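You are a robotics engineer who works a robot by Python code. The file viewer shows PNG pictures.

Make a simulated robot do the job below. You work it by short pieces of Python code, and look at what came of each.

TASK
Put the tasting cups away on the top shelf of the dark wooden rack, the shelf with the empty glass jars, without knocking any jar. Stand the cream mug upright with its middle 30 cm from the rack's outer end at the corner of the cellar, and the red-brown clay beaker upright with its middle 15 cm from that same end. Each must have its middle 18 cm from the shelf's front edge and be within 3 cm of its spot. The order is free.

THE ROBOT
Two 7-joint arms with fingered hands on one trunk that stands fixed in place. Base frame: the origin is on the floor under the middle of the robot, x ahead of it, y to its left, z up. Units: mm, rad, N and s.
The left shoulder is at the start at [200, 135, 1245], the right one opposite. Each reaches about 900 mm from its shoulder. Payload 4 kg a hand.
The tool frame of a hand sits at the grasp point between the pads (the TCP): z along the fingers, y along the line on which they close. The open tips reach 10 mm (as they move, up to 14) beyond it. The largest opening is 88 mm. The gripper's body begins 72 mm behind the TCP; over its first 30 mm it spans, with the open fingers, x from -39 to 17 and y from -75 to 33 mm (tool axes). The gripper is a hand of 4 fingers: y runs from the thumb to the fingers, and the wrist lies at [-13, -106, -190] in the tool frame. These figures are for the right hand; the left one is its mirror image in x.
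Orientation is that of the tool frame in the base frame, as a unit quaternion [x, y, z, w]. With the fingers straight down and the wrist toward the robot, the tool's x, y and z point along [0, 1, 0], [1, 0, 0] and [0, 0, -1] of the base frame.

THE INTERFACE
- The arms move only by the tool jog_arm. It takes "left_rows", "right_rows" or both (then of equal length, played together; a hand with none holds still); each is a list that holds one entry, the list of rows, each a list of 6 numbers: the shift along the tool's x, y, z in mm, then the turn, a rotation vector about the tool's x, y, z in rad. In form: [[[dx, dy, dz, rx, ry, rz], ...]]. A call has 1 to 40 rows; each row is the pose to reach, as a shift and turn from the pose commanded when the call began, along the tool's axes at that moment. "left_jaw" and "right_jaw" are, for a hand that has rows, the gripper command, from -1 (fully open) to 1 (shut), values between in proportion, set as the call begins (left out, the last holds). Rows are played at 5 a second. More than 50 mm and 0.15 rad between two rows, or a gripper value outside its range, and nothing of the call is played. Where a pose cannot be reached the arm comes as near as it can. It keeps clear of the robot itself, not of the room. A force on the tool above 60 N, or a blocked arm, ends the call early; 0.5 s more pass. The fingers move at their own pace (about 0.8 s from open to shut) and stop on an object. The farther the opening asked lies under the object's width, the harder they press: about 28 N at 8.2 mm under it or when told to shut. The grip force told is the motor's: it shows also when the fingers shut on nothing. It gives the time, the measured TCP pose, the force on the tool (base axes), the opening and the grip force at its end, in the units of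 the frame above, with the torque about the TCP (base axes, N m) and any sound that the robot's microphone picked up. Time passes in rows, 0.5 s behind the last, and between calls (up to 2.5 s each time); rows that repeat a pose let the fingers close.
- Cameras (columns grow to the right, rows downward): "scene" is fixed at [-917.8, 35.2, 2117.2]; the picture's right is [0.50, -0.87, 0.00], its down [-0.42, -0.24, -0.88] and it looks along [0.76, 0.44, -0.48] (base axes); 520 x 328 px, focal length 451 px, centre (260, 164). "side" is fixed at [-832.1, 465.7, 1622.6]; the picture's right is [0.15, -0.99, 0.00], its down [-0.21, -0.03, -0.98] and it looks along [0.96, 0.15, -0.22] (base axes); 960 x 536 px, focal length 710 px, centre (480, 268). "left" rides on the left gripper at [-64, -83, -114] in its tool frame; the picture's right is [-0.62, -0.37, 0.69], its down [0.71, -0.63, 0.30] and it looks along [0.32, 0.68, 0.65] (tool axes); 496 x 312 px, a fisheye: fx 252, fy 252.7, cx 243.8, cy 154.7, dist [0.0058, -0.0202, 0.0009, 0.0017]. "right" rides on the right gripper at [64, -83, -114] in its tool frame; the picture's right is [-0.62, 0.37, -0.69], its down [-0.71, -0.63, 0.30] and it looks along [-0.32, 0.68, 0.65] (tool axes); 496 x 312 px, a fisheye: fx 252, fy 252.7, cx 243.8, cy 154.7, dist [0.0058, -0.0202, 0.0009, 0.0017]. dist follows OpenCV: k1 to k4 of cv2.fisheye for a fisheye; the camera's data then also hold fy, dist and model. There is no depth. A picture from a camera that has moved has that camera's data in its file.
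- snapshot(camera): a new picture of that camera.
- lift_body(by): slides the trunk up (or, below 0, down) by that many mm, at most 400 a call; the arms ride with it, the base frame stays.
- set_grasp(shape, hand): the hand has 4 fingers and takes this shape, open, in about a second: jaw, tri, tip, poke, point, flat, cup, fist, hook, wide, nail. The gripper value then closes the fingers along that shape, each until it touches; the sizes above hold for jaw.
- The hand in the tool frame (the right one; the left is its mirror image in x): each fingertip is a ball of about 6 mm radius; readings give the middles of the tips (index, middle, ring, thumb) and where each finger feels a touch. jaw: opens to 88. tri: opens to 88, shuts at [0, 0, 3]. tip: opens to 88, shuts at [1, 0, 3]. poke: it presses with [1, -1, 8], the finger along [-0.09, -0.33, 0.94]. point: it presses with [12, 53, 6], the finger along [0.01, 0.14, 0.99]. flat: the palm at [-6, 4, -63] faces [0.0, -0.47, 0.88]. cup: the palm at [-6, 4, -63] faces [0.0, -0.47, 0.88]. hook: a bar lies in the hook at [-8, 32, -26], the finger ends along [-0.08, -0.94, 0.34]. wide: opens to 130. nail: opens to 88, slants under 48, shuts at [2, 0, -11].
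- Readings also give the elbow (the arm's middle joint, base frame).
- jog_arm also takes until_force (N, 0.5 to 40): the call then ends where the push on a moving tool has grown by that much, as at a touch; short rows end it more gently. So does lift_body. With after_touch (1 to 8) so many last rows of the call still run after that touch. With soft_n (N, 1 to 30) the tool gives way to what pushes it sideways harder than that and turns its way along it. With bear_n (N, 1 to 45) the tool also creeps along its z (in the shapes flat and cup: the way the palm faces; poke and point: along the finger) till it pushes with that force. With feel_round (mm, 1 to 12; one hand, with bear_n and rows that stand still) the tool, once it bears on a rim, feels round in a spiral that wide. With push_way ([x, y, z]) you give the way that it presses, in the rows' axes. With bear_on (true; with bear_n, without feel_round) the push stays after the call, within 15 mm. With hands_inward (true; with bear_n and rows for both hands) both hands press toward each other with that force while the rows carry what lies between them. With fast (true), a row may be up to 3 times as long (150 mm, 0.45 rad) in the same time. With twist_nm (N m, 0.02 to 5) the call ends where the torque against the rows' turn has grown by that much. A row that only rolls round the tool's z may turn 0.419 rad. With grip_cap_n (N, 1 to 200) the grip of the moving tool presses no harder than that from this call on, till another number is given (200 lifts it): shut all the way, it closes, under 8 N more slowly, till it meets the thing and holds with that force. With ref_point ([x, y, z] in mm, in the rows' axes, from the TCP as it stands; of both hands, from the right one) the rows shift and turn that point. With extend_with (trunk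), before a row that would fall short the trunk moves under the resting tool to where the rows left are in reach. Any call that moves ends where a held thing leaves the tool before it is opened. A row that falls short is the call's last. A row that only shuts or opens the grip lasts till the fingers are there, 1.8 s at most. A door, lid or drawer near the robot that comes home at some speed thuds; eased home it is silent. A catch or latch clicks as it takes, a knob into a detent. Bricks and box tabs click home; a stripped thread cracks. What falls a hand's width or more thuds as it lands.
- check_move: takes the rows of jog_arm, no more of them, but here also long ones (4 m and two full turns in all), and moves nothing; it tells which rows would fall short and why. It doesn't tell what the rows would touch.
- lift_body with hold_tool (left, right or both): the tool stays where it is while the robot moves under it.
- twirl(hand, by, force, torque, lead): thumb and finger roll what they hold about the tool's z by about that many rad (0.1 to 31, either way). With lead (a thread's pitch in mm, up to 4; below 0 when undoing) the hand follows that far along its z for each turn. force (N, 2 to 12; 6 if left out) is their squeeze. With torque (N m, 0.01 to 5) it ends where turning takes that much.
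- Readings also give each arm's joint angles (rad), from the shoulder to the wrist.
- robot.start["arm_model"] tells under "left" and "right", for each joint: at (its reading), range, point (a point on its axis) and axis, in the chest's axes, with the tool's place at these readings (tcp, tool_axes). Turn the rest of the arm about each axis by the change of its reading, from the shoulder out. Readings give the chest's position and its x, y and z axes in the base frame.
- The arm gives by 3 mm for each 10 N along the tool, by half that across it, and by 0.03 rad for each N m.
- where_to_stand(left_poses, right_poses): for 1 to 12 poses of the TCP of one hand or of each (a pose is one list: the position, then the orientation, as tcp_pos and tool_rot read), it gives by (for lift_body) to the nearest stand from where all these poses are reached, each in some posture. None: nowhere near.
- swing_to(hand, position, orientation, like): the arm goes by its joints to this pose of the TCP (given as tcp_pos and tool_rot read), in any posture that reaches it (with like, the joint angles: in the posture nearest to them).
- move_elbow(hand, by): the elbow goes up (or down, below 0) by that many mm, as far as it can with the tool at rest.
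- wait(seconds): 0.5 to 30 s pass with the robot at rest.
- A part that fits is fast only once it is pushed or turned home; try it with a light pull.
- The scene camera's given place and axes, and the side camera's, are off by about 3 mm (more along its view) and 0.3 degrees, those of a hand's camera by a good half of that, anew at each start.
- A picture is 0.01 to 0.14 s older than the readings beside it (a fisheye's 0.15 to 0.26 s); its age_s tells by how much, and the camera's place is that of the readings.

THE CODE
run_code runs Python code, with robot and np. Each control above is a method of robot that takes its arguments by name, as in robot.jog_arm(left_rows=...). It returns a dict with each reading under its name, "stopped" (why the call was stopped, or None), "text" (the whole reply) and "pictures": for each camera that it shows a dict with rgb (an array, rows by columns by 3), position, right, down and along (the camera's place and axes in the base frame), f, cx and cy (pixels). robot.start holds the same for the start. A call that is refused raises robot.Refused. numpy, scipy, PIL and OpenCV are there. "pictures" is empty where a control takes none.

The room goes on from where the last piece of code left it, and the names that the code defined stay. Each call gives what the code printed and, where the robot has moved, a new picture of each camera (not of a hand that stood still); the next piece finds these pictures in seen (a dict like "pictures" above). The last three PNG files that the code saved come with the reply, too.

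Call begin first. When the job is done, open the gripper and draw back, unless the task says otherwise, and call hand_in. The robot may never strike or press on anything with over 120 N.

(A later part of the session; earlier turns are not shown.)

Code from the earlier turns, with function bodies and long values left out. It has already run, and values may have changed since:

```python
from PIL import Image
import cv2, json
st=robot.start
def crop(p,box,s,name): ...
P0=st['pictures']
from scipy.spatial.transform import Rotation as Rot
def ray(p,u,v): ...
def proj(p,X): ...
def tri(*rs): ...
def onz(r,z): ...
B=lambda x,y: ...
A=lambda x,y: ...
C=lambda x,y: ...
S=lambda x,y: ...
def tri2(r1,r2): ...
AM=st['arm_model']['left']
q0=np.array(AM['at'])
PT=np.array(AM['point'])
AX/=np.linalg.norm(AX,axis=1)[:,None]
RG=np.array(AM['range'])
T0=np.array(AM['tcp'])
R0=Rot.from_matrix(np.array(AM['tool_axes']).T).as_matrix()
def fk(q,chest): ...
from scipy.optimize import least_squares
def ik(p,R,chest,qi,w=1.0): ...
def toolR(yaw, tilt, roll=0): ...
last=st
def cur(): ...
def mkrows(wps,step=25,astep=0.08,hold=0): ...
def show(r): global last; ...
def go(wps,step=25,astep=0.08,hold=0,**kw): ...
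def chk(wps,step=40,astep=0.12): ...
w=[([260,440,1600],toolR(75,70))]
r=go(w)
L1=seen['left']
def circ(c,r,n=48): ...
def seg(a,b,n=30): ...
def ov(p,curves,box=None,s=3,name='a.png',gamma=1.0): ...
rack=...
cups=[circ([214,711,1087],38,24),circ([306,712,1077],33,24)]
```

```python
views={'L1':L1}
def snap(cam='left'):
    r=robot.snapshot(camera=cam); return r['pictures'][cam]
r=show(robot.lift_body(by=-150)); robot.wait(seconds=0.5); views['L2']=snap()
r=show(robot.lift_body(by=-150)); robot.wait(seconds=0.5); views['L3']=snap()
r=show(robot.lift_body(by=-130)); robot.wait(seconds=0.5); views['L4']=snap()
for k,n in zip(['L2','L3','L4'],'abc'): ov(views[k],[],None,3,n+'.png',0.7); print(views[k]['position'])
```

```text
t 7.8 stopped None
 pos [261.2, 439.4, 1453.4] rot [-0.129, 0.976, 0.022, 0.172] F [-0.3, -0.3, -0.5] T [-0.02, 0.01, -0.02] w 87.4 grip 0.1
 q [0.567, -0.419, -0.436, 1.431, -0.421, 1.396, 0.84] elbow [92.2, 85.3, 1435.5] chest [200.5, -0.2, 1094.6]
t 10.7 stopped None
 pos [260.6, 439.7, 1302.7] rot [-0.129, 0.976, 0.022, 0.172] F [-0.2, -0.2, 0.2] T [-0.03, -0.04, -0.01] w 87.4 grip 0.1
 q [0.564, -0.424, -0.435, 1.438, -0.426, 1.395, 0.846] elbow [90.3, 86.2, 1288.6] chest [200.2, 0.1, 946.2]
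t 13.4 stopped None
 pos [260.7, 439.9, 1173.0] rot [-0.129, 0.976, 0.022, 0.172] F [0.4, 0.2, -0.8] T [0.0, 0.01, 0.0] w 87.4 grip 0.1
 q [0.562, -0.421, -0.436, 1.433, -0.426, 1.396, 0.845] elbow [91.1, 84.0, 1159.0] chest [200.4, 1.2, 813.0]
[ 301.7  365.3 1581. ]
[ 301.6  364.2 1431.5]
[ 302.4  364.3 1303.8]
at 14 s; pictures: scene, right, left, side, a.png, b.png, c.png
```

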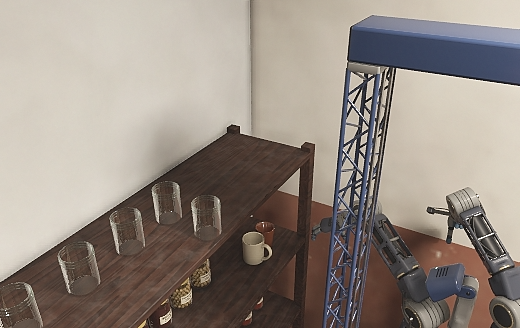

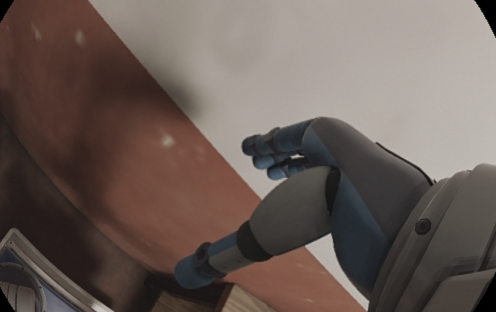

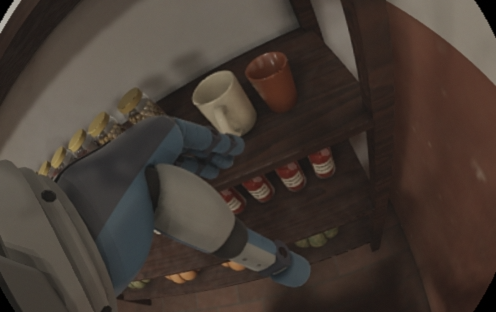

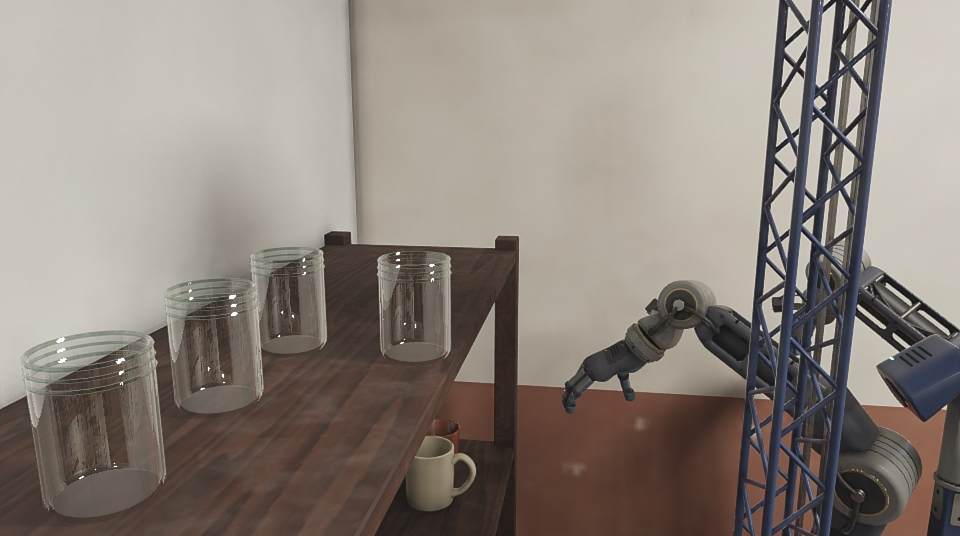

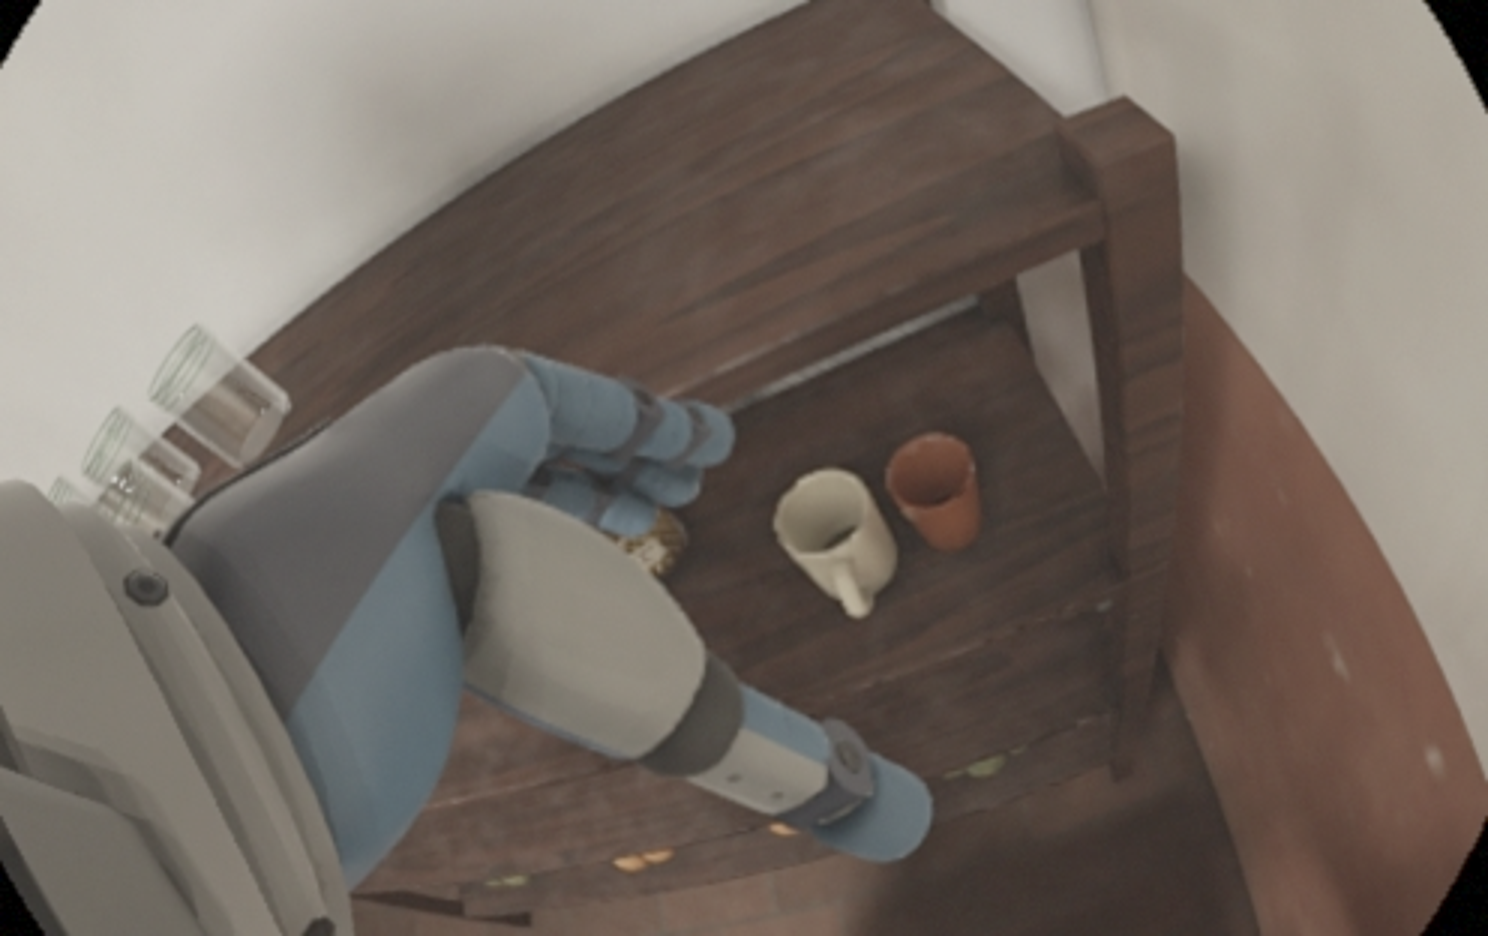

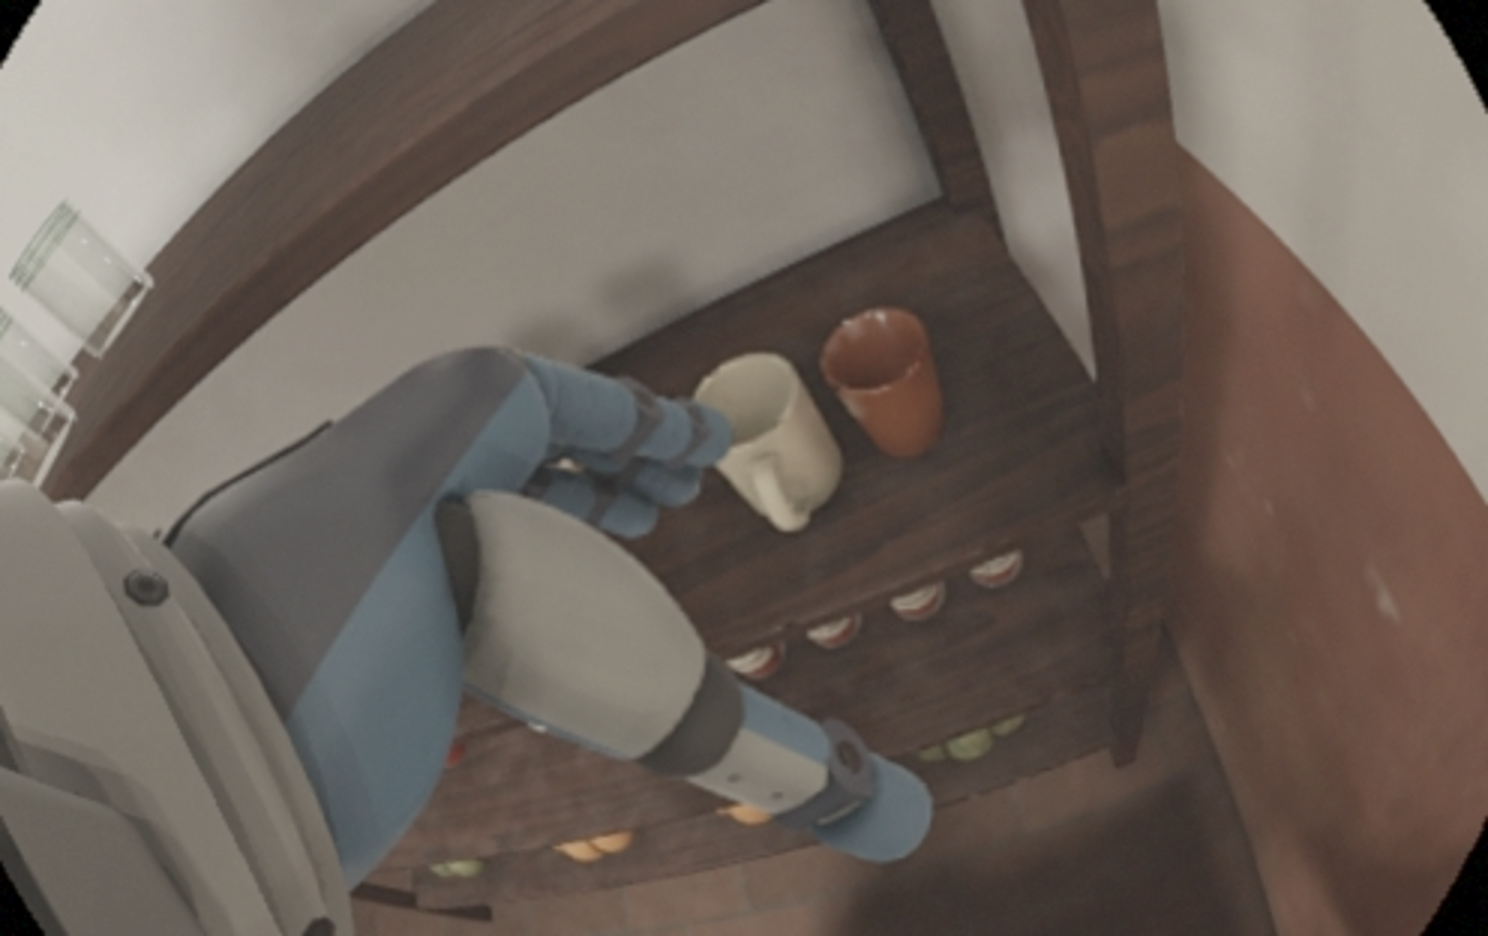

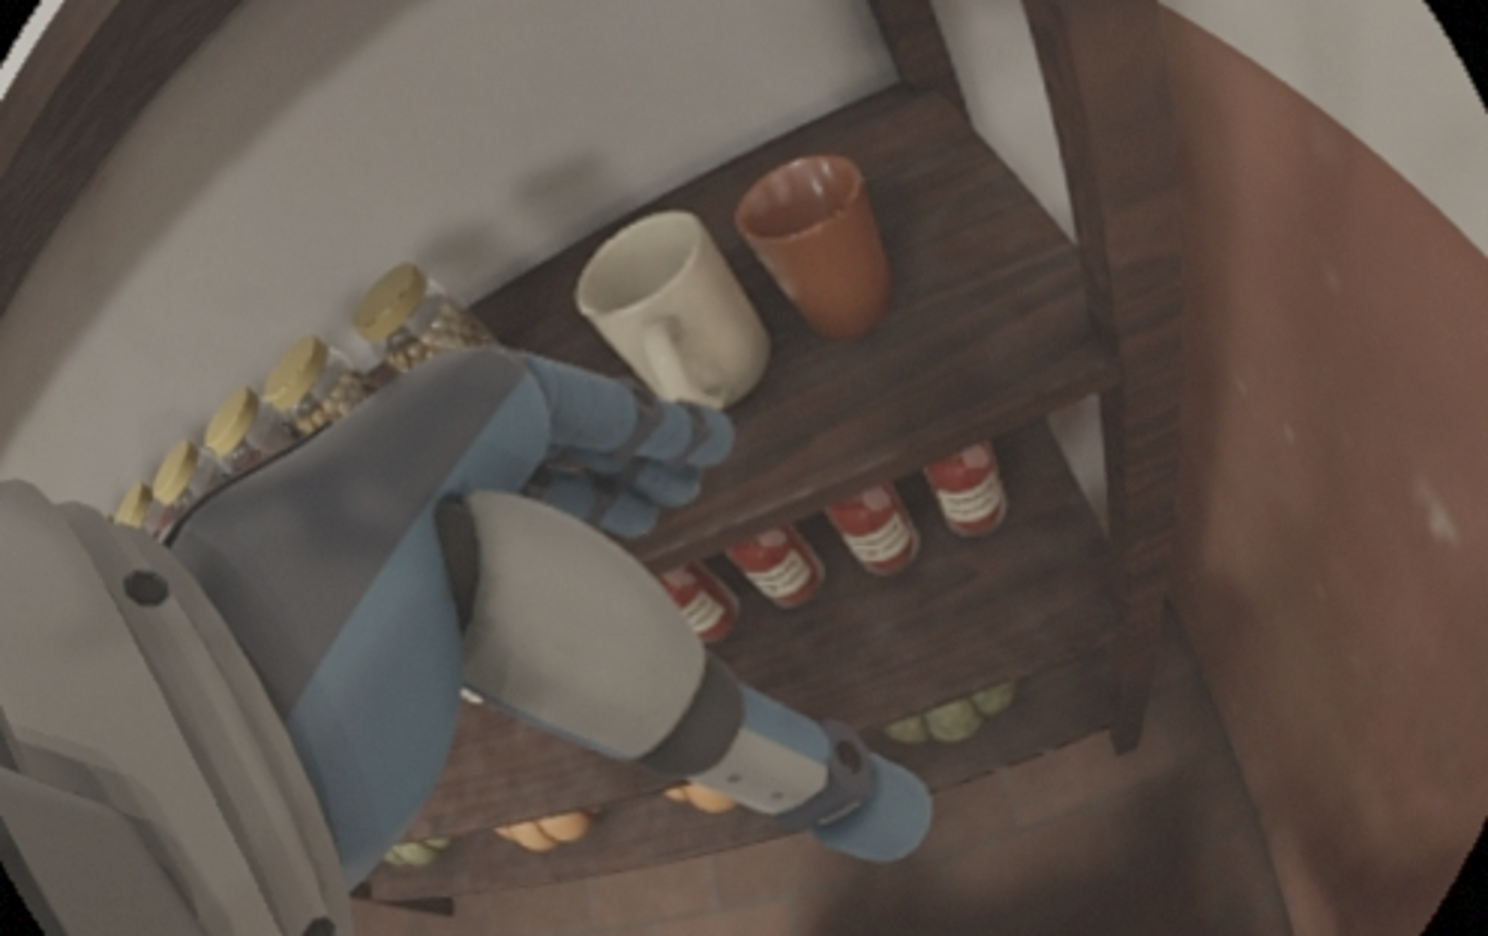

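```python
cams={'sc':P0['scene'],'sd':P0['side'],**views}
b=lambda x,y:('sc',200+x/6,110+y/6)
c=lambda x,y:('sd',300+x/4,210+y/4)
l1=lambda x,y:('L1',200+x/5,10+y/5)
l=lambda k,x,y:('L%d'%k,x/3,y/3)
obs={
'fp_ff':[b(690,205),c(875,105),l1(975,570),l(2,1172,137)],
'fp_fb':[b(632,192),c(795,103),l1(915,490),l(2,1125,96)],
'fp_nb':[b(607,211),c(780,120),l1(830,528),l(2,1058,122)],
'fp_nf':[b(667,226),c(865,122),l1(882,612),l(2,1103,168)],
'bp_fb':[b(192,88),c(122,85),l1(583,104)],
'bp_nb':[b(163,104),c(97,99),l1(523,131)],
'bp_ff':[b(240,98),c(203,88),l1(611,130)],
'top_edge_post':[l1(872,642),l(2,1102,201),c(862,163)],
'mugrim':[b(319,770),c(518,947),l1(461,926),l(2,820,512),l(3,742,398),l(4,638,264)],
'bkrim':[b(390,702),c(562,872),l1(610,870),l(2,930,470),l(3,875,349),l(4,800,197)],
's2_backpost':[l(2,979,303),l(3,943,195),l(4,902,80)],
's2_frontpost':[l(2,1122,590),l(3,1120,492),l(4,1117,362)],
}
def adj(p,d):
    Rm=np.c_[p['right'],p['down'],p['along']];R2=Rm@Rot.from_rotvec(d[3:6]).as_matrix()
    q=dict(p);q['position']=p['position']+Rm@d[:3];q['right'],q['down'],q['along']=R2.T;return q
names=list(obs)
X0=np.array([tri(*[ray(cams[k],u,v) for k,u,v in obs[n]])[0] for n in names])
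def getc(x): return {k:adj(p,x[0:6] if k=='sc' else x[6:12] if k=='sd' else x[12:18]) for k,p in cams.items()}
def res(x):
    cc=getc(x);X=x[18:].reshape(-1,3);r=[]
    for n,Xi in zip(names,X):
        for k,u,v in obs[n]: r+=list((proj(cc[k],Xi)[0]-[u,v])/0.7)
    sg=np.r_[3,3,6,[.0052]*3]
    return np.r_[r,x[:6]/sg,x[6:12]/sg,x[12:18]/(sg*.6)]
s=least_squares(res,np.r_[np.zeros(18),X0.ravel()],x_scale='jac',loss='soft_l1')
for n,Xi,Xo in zip(names,s.x[18:].reshape(-1,3),X0): print(n,Xi.round(1),Xo)
print(s.x[:18].reshape(3,6)*[1,1,1,57.3,57.3,57.3],np.abs(s.fun).max(),s.fun.std())
DC=s.x[:18].reshape(3,6)
ov(views['L4'],[],(170,30,320,150),8,'a.png',0.7)
```

```text
fp_ff [ 445.1  592.3 1396.8] [ 443.5  589.3 1400.4]
fp_fb [ 445.2  630.  1397.2] [ 443.2  626.9 1400.6]
fp_nb [ 411.   631.9 1395.7] [ 409.7  628.5 1399.6]
fp_nf [ 410.5  592.8 1395. ] [ 409.1  589.6 1399.5]
bp_fb [ 444.4  951.1 1397.7] [ 444.2  947.  1399.9]
bp_nb [ 408.6  950.  1397.5] [ 408.8  946.1 1400.3]
bp_ff [ 444.5  911.9 1398. ] [ 444.4  908.6 1400.7]
top_edge_post [ 408.   594.6 1377.4] [ 406.3  593.6 1379.7]
mugrim [ 198.3  709.2 1093.6] [ 199.3  707.  1096.7]
bkrim [ 291.4  711.8 1083.2] [ 291.3  709.3 1086.9]
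s2_backpost [ 407.8  943.5 1001.3] [ 407.5  946.4 1000.4]
s2_frontpost [ 401.7  586.1 1007.9] [ 401.   588.2 1006.6]
[[-0.41  0.68 -1.06 -0.09 -0.21  0.04]
 [-0.46  0.23  2.76 -0.08 -0.01  0.18]
 [-0.04 -0.02 -1.65 -0.1   0.05 -0.01]] 1.702821113297627 0.4267548961610299
at 14 s; pictures: a.png
```

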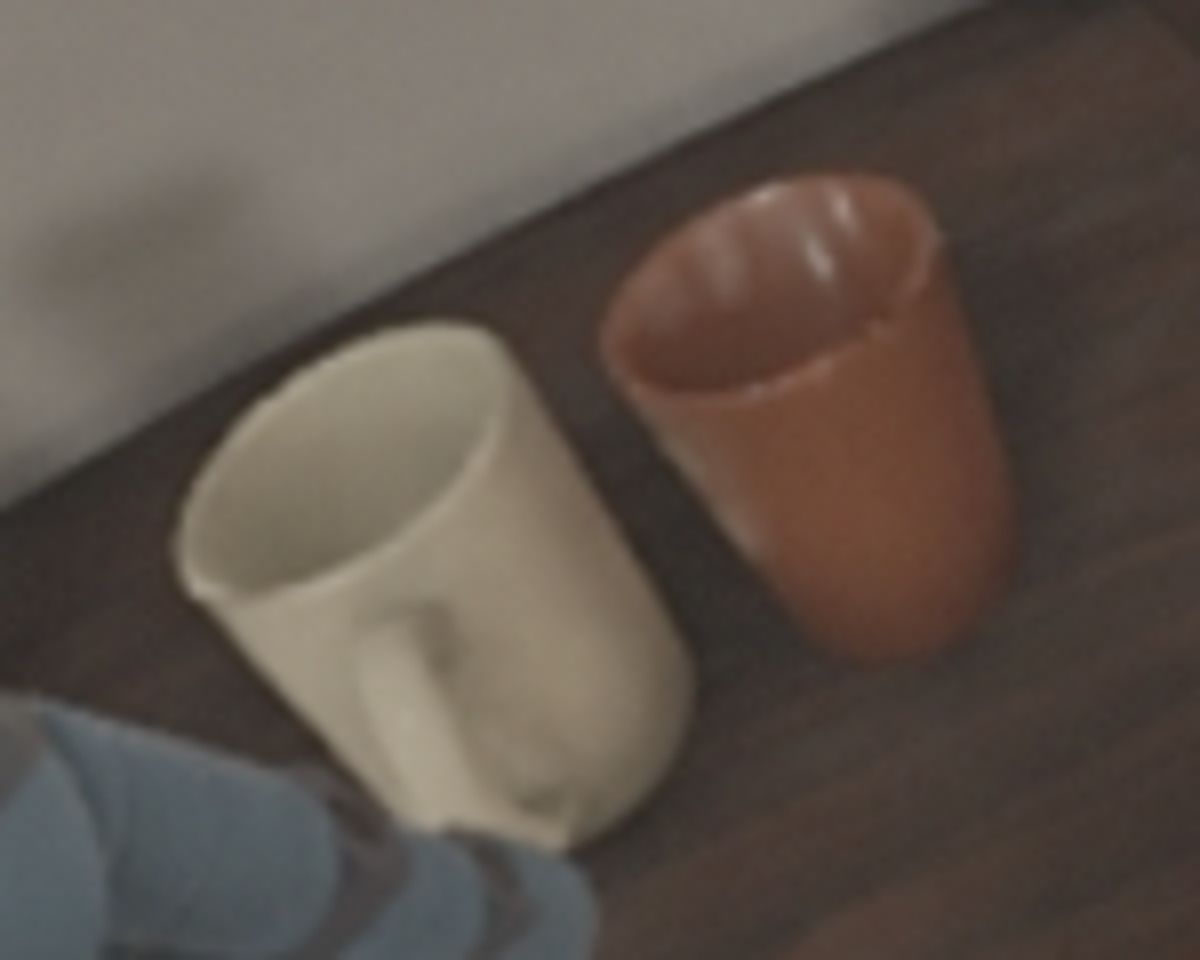

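```python
def HC(p): return adj(p,DC[2])
SC=lambda p:adj(p,DC[0]);SD=lambda p:adj(p,DC[1])
cups=[circ([198.3,709.2,1093.6],39,40),circ([198.3,709.2,1001],39,40),circ([291.4,711.8,1083.2],36,40),circ([291.4,711.8,1000],28,40)]
ov(HC(views['L4']),cups,(170,30,320,150),8,'a.png',0.7)
ov(SD(P0['side']),cups,(385,400,505,525),8,'b.png',0.7)
cc=getc(s.x)
print('shelf end pts',onz(ray(cc['L1'],200+850/5,10+517/5),1377),onz(ray(cc['L1'],200+650/5,10+250/5),1377),onz(ray(cc['L2'],1062/3,118/3),1377))
print('front edge',[onz(ray(cc['L2'],x/3,y/3),1377) for x,y in [(680,392),(850,305),(1100,202)]],onz(ray(cc['sd'],300+230/4,210+1295/4),1377))
print('underside',tri(ray(cc['L2'],1103/3,240/3),ray(cc['L1'],200+874/5,10+680/5),ray(cc['sd'],300+861/4,210+200/4)))
print('handle tip',tri(ray(cc['L2'],857/3,602/3),ray(cc['L3'],783/3,507/3),ray(cc['sd'],300+704/4,210+1050/4),ray(cc['sc'],200+433/6,110+855/6)))
print('handle top',tri(ray(cc['L4'],170+385/8,30+640/8),ray(cc['sd'],300+650/4,210+973/4),ray(cc['sc'],200+397/6,110+805/6)))
print('olive jar lid',tri(ray(cc['L4'],390/3,300/3),ray(cc['L4'],390/3,300/3),ray(cc['sc'],600/3,745/3)), onz(ray(cc['sc'],605/3,840/3),1000))
```

```text
shelf end pts [ 426.3  647.3 1377. ] [ 426.2  837.1 1377. ] [ 424.9  660.7 1377. ]
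front edge [array([ 213.7,  593.4, 1377. ]), array([ 293.4,  598. , 1377. ]), array([ 407.4,  595. , 1377. ])] [-468.3  596.6 1377. ]
underside (array([ 405.8,  593.1, 1359.6]), [1.2, 1.3, 2.0])
handle tip (array([ 200.1,  636.4, 1057.8]), [3.9, 4.3, 4.6, 4.5])
handle top (array([ 199.7,  656. , 1086.4]), [0.6, 0.7, 0.1])
olive jar lid (array([  11.9,  801.7, 1122.6]), [7.9, 7.9, 15.8]) [   9.1  808.3 1000. ]
at 14 s; pictures: a.png, b.png
```

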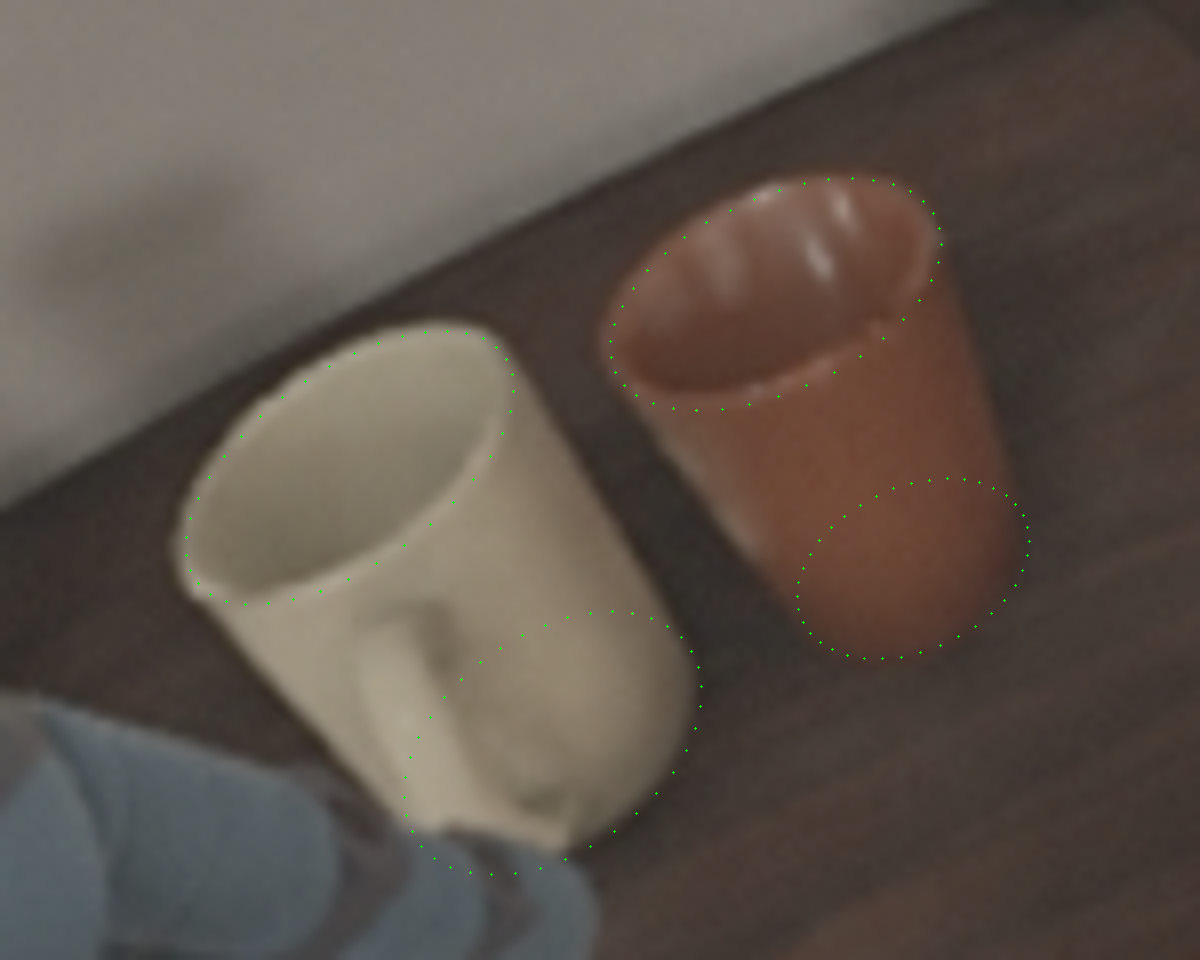

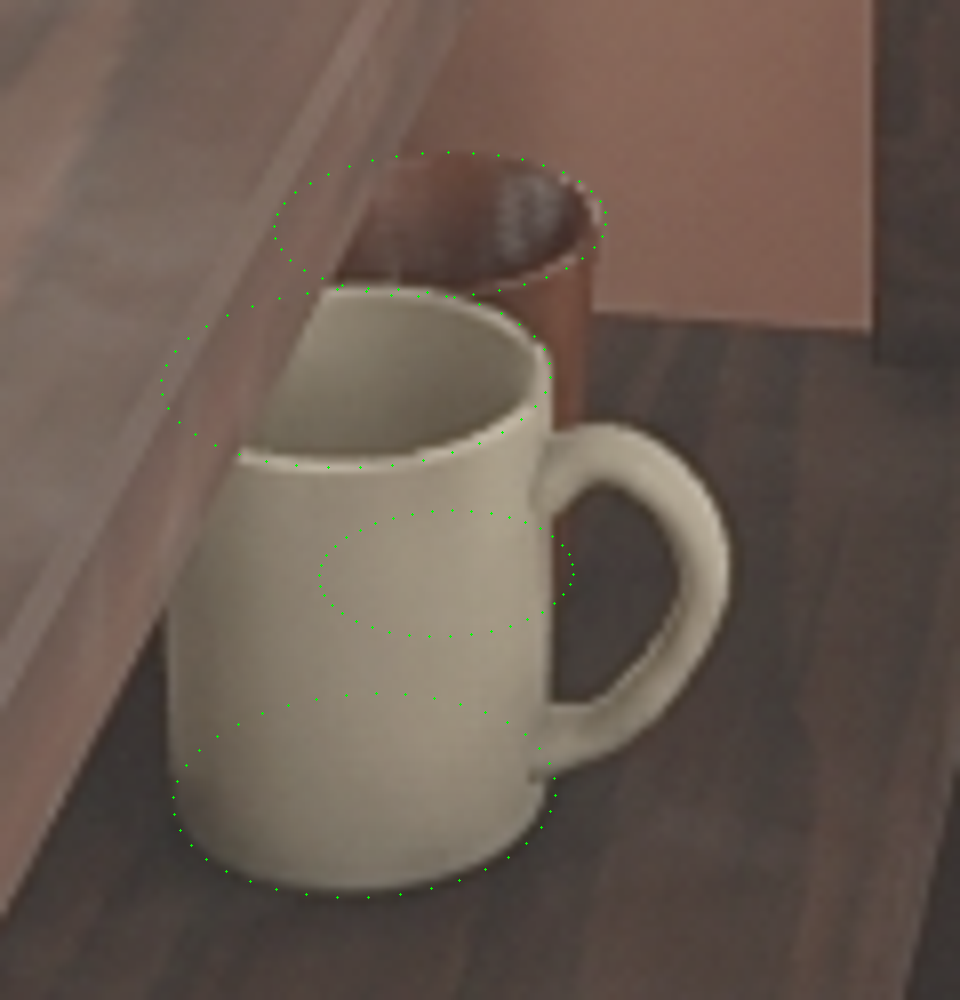

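```python
p=np.array([140,440,1290.]);d=p-P0['side']['position'];d/=np.linalg.norm(d)
xa=-d;ya=np.array([0,1.,0]);ya-=xa*(ya@xa);ya/=np.linalg.norm(ya);Rp=np.c_[xa,ya,np.cross(xa,ya)]
chk([(p,Rp)]);r=go([(p,Rp)])
prof={}
def still(jaw,n=4,**kw): return robot.jog_arm(left_rows=[[[0]*6]*n],left_jaw=jaw,**kw)
def rec(name,r):
    global last;last=r
    prof[name]=(snap('side'),snap('left'),cur(),r['left_fingertips']);print(name,r['left_gripper_width'],r['left_fingertips'])
rec('jaw-1',r);rec('jaw-.7',still(-.7))
r=robot.set_grasp(shape='wide',hand='left');rec('wide-1',r)
for j in (-.6,-.25,0): rec('wide%g'%j,still(j))
def rect(name,sc=3):
    im,_,(p,R),ft=prof[name];im=SD(im)
    ys=np.arange(-110,100,1/sc);zs=np.arange(-140,30,1/sc);Y,Z=np.meshgrid(ys,zs)
    X=p+Y.ravel()[:,None]*R[:,1]+Z.ravel()[:,None]*R[:,2]
    uv=(proj(im,X)-.5).astype(np.float32).reshape(*Y.shape,2)
    o=cv2.remap(im['rgb'],uv[...,0],uv[...,1],cv2.INTER_CUBIC).copy()
    for y in range(-100,100,20):
        for z in range(-140,30,20): cv2.circle(o,(int((y+110)*sc),int((z+140)*sc)),3 if y==0 and z==0 else 1,(255,0,0),-1)
    for f in ft: cv2.circle(o,(int((f[1]+110)*sc),int((f[2]+140)*sc)),6*sc,(0,255,0),1)
    cv2.putText(o,name,(5,20),0,.7,(255,0,0),2);return o
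ims=[rect(n) for n in prof]
Image.fromarray(np.vstack([np.hstack(ims[i:i+2]) for i in (0,2,4)])).save('a.png')
```

```text
every row is in reach
left fingertips at the last pose, as now bent (base frame): [[144.0, 488.0, 1285.0], [131.0, 490.0, 1289.0], [119.0, 490.0, 1296.0], [138.0, 389.0, 1289.0]]
t 16.8 stopped None
 pos [145.4, 440.1, 1282.9] rot [0.009, 0.988, 0.002, -0.151] F [0.1, 0.5, 0.9] T [-0.02, 0.04, 0.03] w 87.4 grip 0.0
 q [1.307, 0.206, -0.915, 0.255, 0.34, 2.025, -0.433] elbow [195.2, 236.8, 1163.2] chest [200.5, 1.4, 812.5]
 extra {'left hand out of reach, approached as far as the arm can': 'row 10 (row 10: joint 6 at its end (1 is at the shoulder); short by 8.0 mm and 0.035 rad)', "left joints allow a turn about the tool's z of": [0.0, -1.222]}
jaw-1 87.4 [[-5.2, 49.1, 1.5], [9.4, 50.0, 2.4], [23.4, 50.6, -0.8], [0.1, -49.7, 0.8]]
jaw-.7 75.1 [[-4.8, 42.4, 3.5], [9.3, 43.9, 2.5], [23.0, 43.8, -0.1], [0.5, -44.2, 3.0]]
wide-1 128.2 [[-3.9, 68.5, -10.7], [9.1, 70.2, -10.7], [22.7, 68.9, -12.2], [1.1, -70.4, -13.2]]
wide-0.6 103.6 [[-4.9, 57.5, -1.6], [9.0, 58.2, -0.2], [22.8, 59.1, -3.8], [0.4, -57.6, -3.4]]
wide-0.25 80.0 [[-4.5, 45.8, 2.6], [9.3, 45.9, 4.0], [22.7, 47.5, 0.4], [0.0, -47.4, 2.6]]
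wide0 64.3 [[-5.1, 38.7, 2.7], [9.4, 39.4, 2.1], [22.4, 39.8, 0.4], [0.8, -38.9, 3.0]]
at 24 s; pictures: scene, left, side, a.png
```

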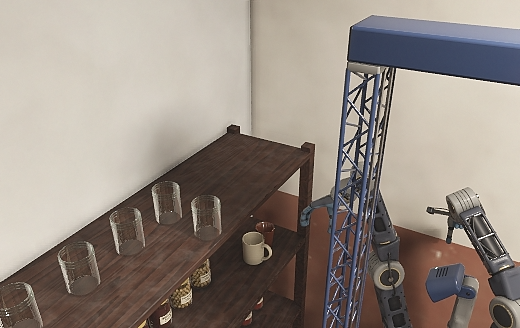

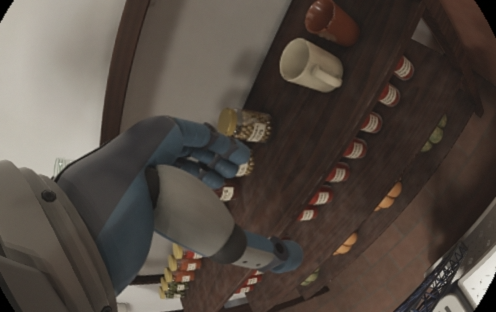

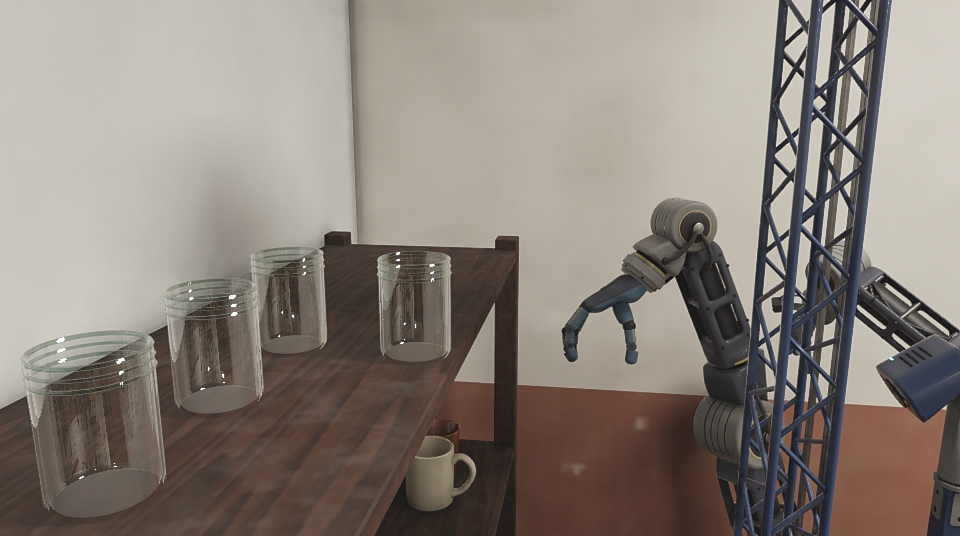

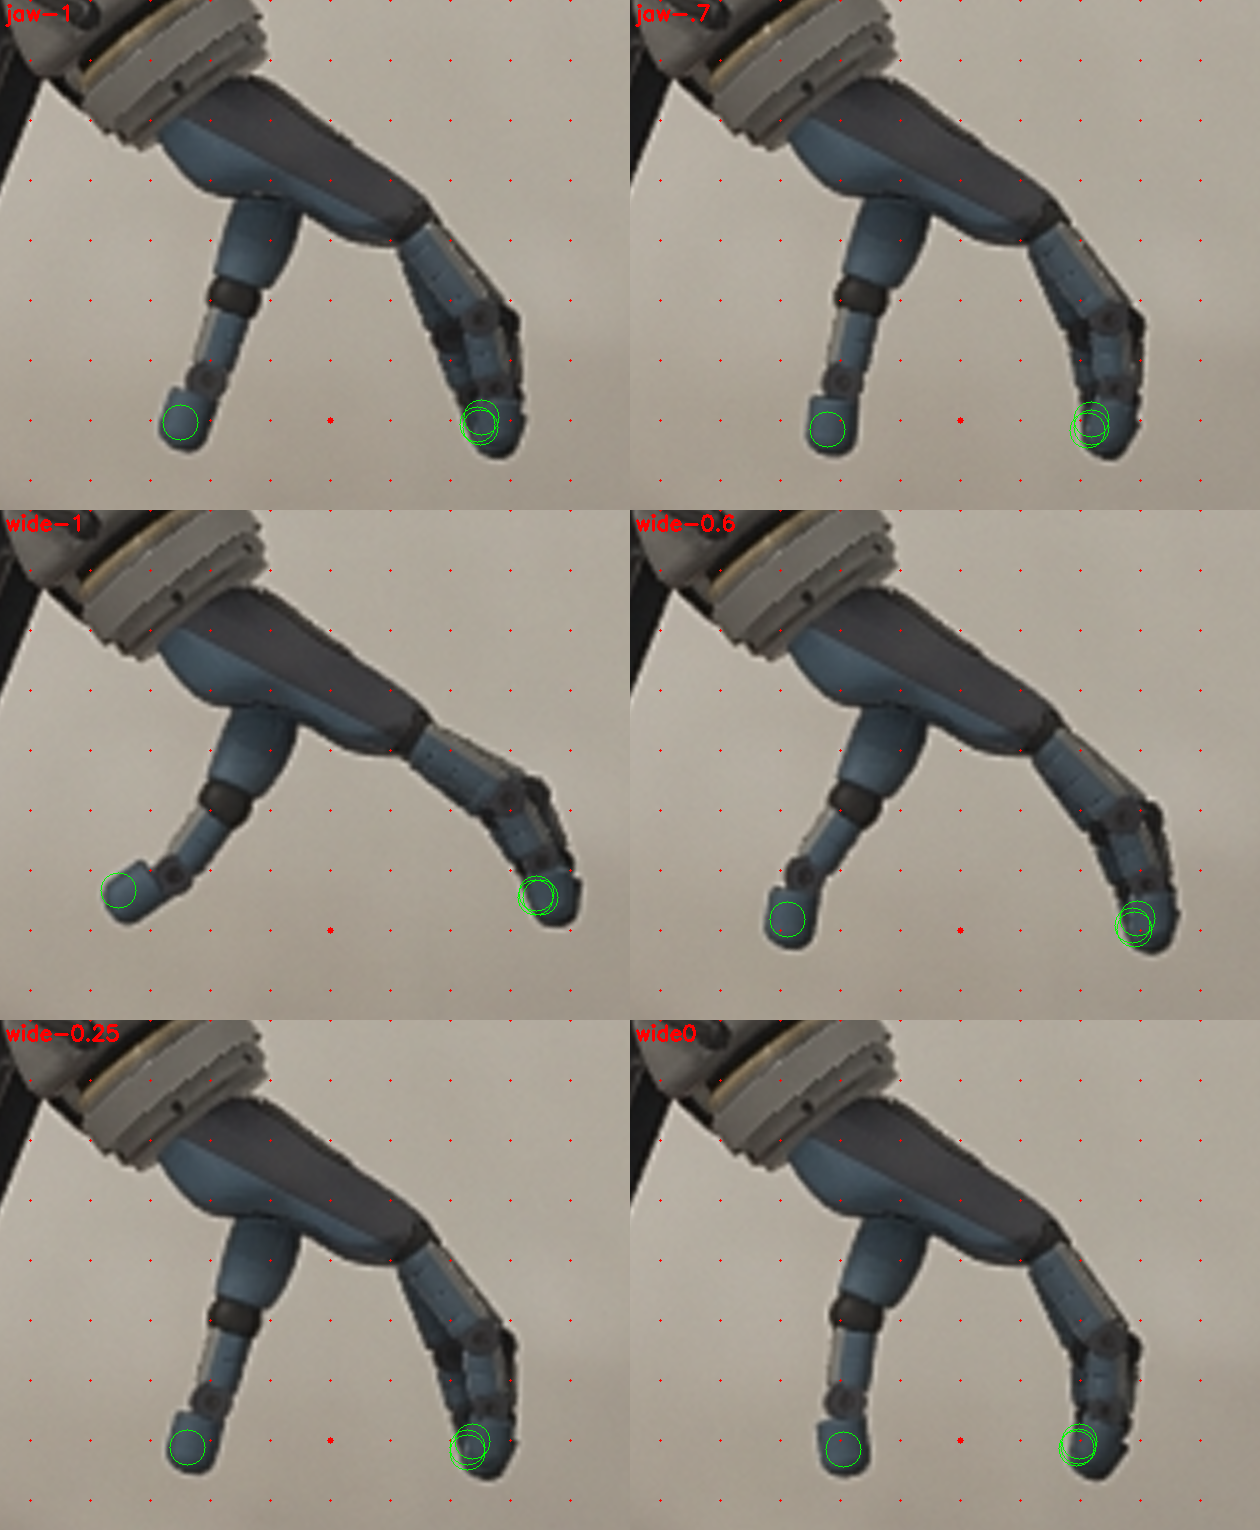

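```python
def chain(pts,n=8):
    pts=np.array(pts,float);return np.vstack([np.linspace(pts[i],pts[i+1],n) for i in range(len(pts)-1)])
def hand(op):
    k=(op-80)/2
    th=[[0,-47.5-k,2.6-.2*max(k-4,0)*2,7.5],[0,-45-k,-6,7.5],[0,-41-k*.95,-13,6.5],[-2,-32.5-k*.25,-40,8.5],[-4,-24,-60,11.5],[-5,-21,-72,10]]
    ix=[[-5,46+k,2.6,6.5],[-5,47+k,-11,6],[-5,41+k*.9,-32,7],[-5,28,-64,8]]
    md=[[9,46+k,4,6.5],[9,53+k,-11,6],[9,53+k*.9,-34,7],[9,30,-66,8]]
    rg=[[23,47+k,0,6.5],[23,53+k,-11,6],[23,50+k*.9,-34,7],[23,28,-66,8]]
    palm=np.vstack([chain([[x,20,-69,10],[x,4,-74,10],[x,-15,-85,10],[x,-38,-87,12],[x,-65,-103,12]]) for x in(-7,2,11,20,29)])
    return dict(th=chain(th),ix=chain(ix),md=chain(md),rg=chain(rg),palm=palm)
MUG=np.array([197.5,709.]);BK=np.array([290.5,712.])
def dcup(X,c,z0,z1,r0,r1):
    rr=np.hypot(X[:,0]-c[0],X[:,1]-c[1]);zz=X[:,2]
    r=r0+(r1-r0)*np.clip((zz-z0)/(z1-z0),0,1);a=rr-r;b=zz-z1
    return np.where((a>0)&(b>0),np.hypot(a,b),np.maximum(a,b))
HD=chain([[199,669,1074],[199,658,1080],[199,647,1074],[199,640,1058],[199,644,1040],[199,657,1025],[199,670,1020]])
def dh(X): return np.linalg.norm(X[:,None]-HD[None],axis=2).min(1)-6
def ev(p,R,op):
    o={}
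    for k,v in hand(op).items():
        X=p+v[:,:3]@R.T;dm=dcup(X,MUG,999,1094,40,40)-v[:,3]
        o[k]=(dm.min(),v[dm.argmin(),2],(dh(X)-v[:,3]).min(),(dcup(X,BK,999,1083,27,36.5)-v[:,3]).min())
    return o
for yaw in (10,20,30,40):
  for tilt in (20,30,45,60,80):
    for h in (1060,1070,1080):
        R=toolR(yaw,tilt);p=np.r_[MUG,h]-R@np.array([4,0,3.])
        o=ev(p,R,80);o2=ev(p,R,96)
        print(yaw,tilt,h,'| mug d@z th %.0f@%.0f ix %.0f@%.0f md %.0f@%.0f rg %.0f@%.0f palm %.0f'%(*o['th'][:2],*o['ix'][:2],*o['md'][:2],*o['rg'][:2],o['palm'][0]),'| open th %.0f'%o2['th'][0],'| handle th %.0f palm %.0f'%(o['th'][2],o['palm'][2]),'| beaker %.0f'%o2['th'][3])
```

```text
10 20 1060 | mug d@z th -3@-17 ix -0@3 md -0@4 rg 1@0 palm 17 | open th 2 | handle th -0 palm 5 | beaker -1
10 20 1070 | mug d@z th -3@-17 ix -0@3 md -0@4 rg 1@0 palm 19 | open th 2 | handle th 6 palm 8 | beaker -2
10 20 1080 | mug d@z th -3@-17 ix -0@3 md -0@4 rg 1@0 palm 22 | open th 2 | handle th 14 palm 11 | beaker -3
10 30 1060 | mug d@z th -4@-21 ix -0@3 md -0@4 rg 2@0 palm 13 | open th -0 | handle th 5 palm 7 | beaker -2
10 30 1070 | mug d@z th -4@-21 ix -0@3 md -0@4 rg 2@0 palm 18 | open th -0 | handle th 13 palm 12 | beaker -3
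10 30 1080 | mug d@z th -4@-17 ix -0@3 md -0@4 rg 2@0 palm 23 | open th 1 | handle th 22 palm 18 | beaker -3
10 45 1060 | mug d@z th -7@-32 ix -2@-37 md -0@4 rg 3@0 palm 13 | open th -5 | handle th 17 palm 14 | beaker -2
10 45 1070 | mug d@z th -7@-25 ix -1@-23 md -0@4 rg 3@0 palm 19 | open th -3 | handle th 25 palm 21 | beaker -3
10 45 1080 | mug d@z th -5@-13 ix -0@3 md -0@4 rg 3@0 palm 26 | open th 2 | handle th 33 palm 29 | beaker -4
10 60 1060 | mug d@z th -10@-28 ix -5@-32 md -0@4 rg 4@0 palm 15 | open th -7 | handle th 28 palm 22 | beaker -3
10 60 1070 | mug d@z th -8@-21 ix -2@-20 md -0@4 rg 4@0 palm 23 | open th -3 | handle th 33 palm 32 | beaker -4
10 60 1080 | mug d@z th -5@-12 ix 0@3 md -0@4 rg 4@0 palm 32 | open th 2 | handle th 39 palm 41 | beaker -5
10 80 1060 | mug d@z th -10@-25 ix -5@-29 md -0@4 rg 4@0 palm 23 | open th -7 | handle th 37 palm 39 | beaker -3
10 80 1070 | mug d@z th -7@-17 ix -2@-20 md -0@4 rg 4@0 palm 33 | open th -3 | handle th 41 palm 48 | beaker -4
10 80 1080 | mug d@z th -5@-11 ix 0@3 md -0@4 rg 4@0 palm 43 | open th 2 | handle th 44 palm 58 | beaker -5
20 20 1060 | mug d@z th -3@-17 ix -0@3 md -0@4 rg 1@0 palm 17 | open th 2 | handle th -6 palm 12 | beaker 5
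20 20 1070 | mug d@z th -3@-17 ix -0@3 md -0@4 rg 1@0 palm 19 | open th 2 | handle th 2 palm 16 | beaker 4
20 20 1080 | mug d@z th -3@-17 ix -0@3 md -0@4 rg 1@0 palm 22 | open th 2 | handle th 10 palm 19 | beaker 3
20 30 1060 | mug d@z th -4@-21 ix -0@3 md -0@4 rg 2@0 palm 13 | open th -0 | handle th 0 palm 15 | beaker 4
20 30 1070 | mug d@z th -4@-21 ix -0@3 md -0@4 rg 2@0 palm 18 | open th -0 | handle th 9 palm 19 | beaker 3
20 30 1080 | mug d@z th -4@-17 ix -0@3 md -0@4 rg 2@0 palm 23 | open th 1 | handle th 18 palm 24 | beaker 2
20 45 1060 | mug d@z th -7@-32 ix -2@-37 md -0@4 rg 3@0 palm 13 | open th -5 | handle th 13 palm 20 | beaker 3
20 45 1070 | mug d@z th -7@-25 ix -1@-23 md -0@4 rg 3@0 palm 19 | open th -3 | handle th 20 palm 27 | beaker 2
20 45 1080 | mug d@z th -5@-13 ix -0@3 md -0@4 rg 3@0 palm 26 | open th 2 | handle th 28 palm 34 | beaker 1
20 60 1060 | mug d@z th -10@-28 ix -5@-32 md -0@4 rg 4@0 palm 15 | open th -7 | handle th 23 palm 27 | beaker 3
20 60 1070 | mug d@z th -8@-21 ix -2@-20 md -0@4 rg 4@0 palm 23 | open th -3 | handle th 28 palm 35 | beaker 2
20 60 1080 | mug d@z th -5@-12 ix 0@3 md -0@4 rg 4@0 palm 32 | open th 2 | handle th 34 palm 44 | beaker 1
20 80 1060 | mug d@z th -10@-25 ix -5@-29 md -0@4 rg 4@0 palm 23 | open th -7 | handle th 32 palm 41 | beaker 2
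20 80 1070 | mug d@z th -7@-17 ix -2@-20 md -0@4 rg 4@0 palm 33 | open th -3 | handle th 35 palm 50 | beaker 1
20 80 1080 | mug d@z th -5@-11 ix 0@3 md -0@4 rg 4@0 palm 43 | open th 2 | handle th 38 palm 60 | beaker -0
30 20 1060 | mug d@z th -3@-17 ix -0@3 md -0@4 rg 1@0 palm 17 | open th 2 | handle th -11 palm 17 | beaker 13
30 20 1070 | mug d@z th -3@-17 ix -0@3 md -0@4 rg 1@0 palm 19 | open th 2 | handle th -2 palm 21 | beaker 12
30 20 1080 | mug d@z th -3@-17 ix -0@3 md -0@4 rg 1@0 palm 22 | open th 2 | handle th 7 palm 24 | beaker 11
30 30 1060 | mug d@z th -4@-21 ix -0@3 md -0@4 rg 2@0 palm 13 | open th -0 | handle th -4 palm 19 | beaker 12
30 30 1070 | mug d@z th -4@-21 ix -0@3 md -0@4 rg 2@0 palm 18 | open th -0 | handle th 5 palm 24 | beaker 11
30 30 1080 | mug d@z th -4@-17 ix -0@3 md -0@4 rg 2@0 palm 23 | open th 1 | handle th 14 palm 30 | beaker 10
30 45 1060 | mug d@z th -7@-32 ix -2@-37 md -0@4 rg 3@0 palm 13 | open th -5 | handle th 8 palm 25 | beaker 11
30 45 1070 | mug d@z th -7@-25 ix -1@-23 md -0@4 rg 3@0 palm 19 | open th -3 | handle th 16 palm 33 | beaker 10
30 45 1080 | mug d@z th -5@-13 ix -0@3 md -0@4 rg 3@0 palm 26 | open th 2 | handle th 23 palm 40 | beaker 9
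30 60 1060 | mug d@z th -10@-28 ix -5@-32 md -0@4 rg 4@0 palm 15 | open th -7 | handle th 18 palm 32 | beaker 10
30 60 1070 | mug d@z th -8@-21 ix -2@-20 md -0@4 rg 4@0 palm 23 | open th -3 | handle th 23 palm 40 | beaker 9
30 60 1080 | mug d@z th -5@-12 ix 0@3 md -0@4 rg 4@0 palm 32 | open th 2 | handle th 29 palm 49 | beaker 8
30 80 1060 | mug d@z th -10@-25 ix -5@-29 md -0@4 rg 4@0 palm 23 | open th -7 | handle th 27 palm 44 | beaker 10
30 80 1070 | mug d@z th -7@-17 ix -2@-20 md -0@4 rg 4@0 palm 33 | open th -3 | handle th 30 palm 53 | beaker 8
30 80 1080 | mug d@z th -5@-11 ix 0@3 md -0@4 rg 4@0 palm 43 | open th 2 | handle th 32 palm 62 | beaker 7
40 20 1060 | mug d@z th -3@-17 ix -0@3 md -0@4 rg 1@0 palm 17 | open th 2 | handle th -13 palm 24 | beaker 22
40 20 1070 | mug d@z th -3@-17 ix -0@3 md -0@4 rg 1@0 palm 19 | open th 2 | handle th -5 palm 27 | beaker 21
40 20 1080 | mug d@z th -3@-17 ix -0@3 md -0@4 rg 1@0 palm 22 | open th 2 | handle th 5 palm 31 | beaker 20
40 30 1060 | mug d@z th -4@-21 ix -0@3 md -0@4 rg 2@0 palm 13 | open th -0 | handle th -7 palm 25 | beaker 21
40 30 1070 | mug d@z th -4@-21 ix -0@3 md -0@4 rg 2@0 palm 18 | open th -0 | handle th 2 palm 30 | beaker 20
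40 30 1080 | mug d@z th -4@-17 ix -0@3 md -0@4 rg 2@0 palm 23 | open th 1 | handle th 11 palm 35 | beaker 19
40 45 1060 | mug d@z th -7@-32 ix -2@-37 md -0@4 rg 3@0 palm 13 | open th -5 | handle th 4 palm 29 | beaker 20
40 45 1070 | mug d@z th -7@-25 ix -1@-23 md -0@4 rg 3@0 palm 19 | open th -3 | handle th 11 palm 37 | beaker 19
40 45 1080 | mug d@z th -5@-13 ix -0@3 md -0@4 rg 3@0 palm 26 | open th 2 | handle th 19 palm 45 | beaker 18
40 60 1060 | mug d@z th -10@-28 ix -5@-32 md -0@4 rg 4@0 palm 15 | open th -7 | handle th 12 palm 36 | beaker 19
40 60 1070 | mug d@z th -8@-21 ix -2@-20 md -0@4 rg 4@0 palm 23 | open th -3 | handle th 18 palm 44 | beaker 18
40 60 1080 | mug d@z th -5@-12 ix 0@3 md -0@4 rg 4@0 palm 32 | open th 2 | handle th 24 palm 53 | beaker 17
40 80 1060 | mug d@z th -10@-25 ix -5@-29 md -0@4 rg 4@0 palm 23 | open th -7 | handle th 21 palm 46 | beaker 18
40 80 1070 | mug d@z th -7@-17 ix -2@-20 md -0@4 rg 4@0 palm 33 | open th -3 | handle th 23 palm 56 | beaker 17
40 80 1080 | mug d@z th -5@-11 ix 0@3 md -0@4 rg 4@0 palm 43 | open th 2 | handle th 26 palm 65 | beaker 16
at 24 s; pictures: none, as the robot has not moved
```

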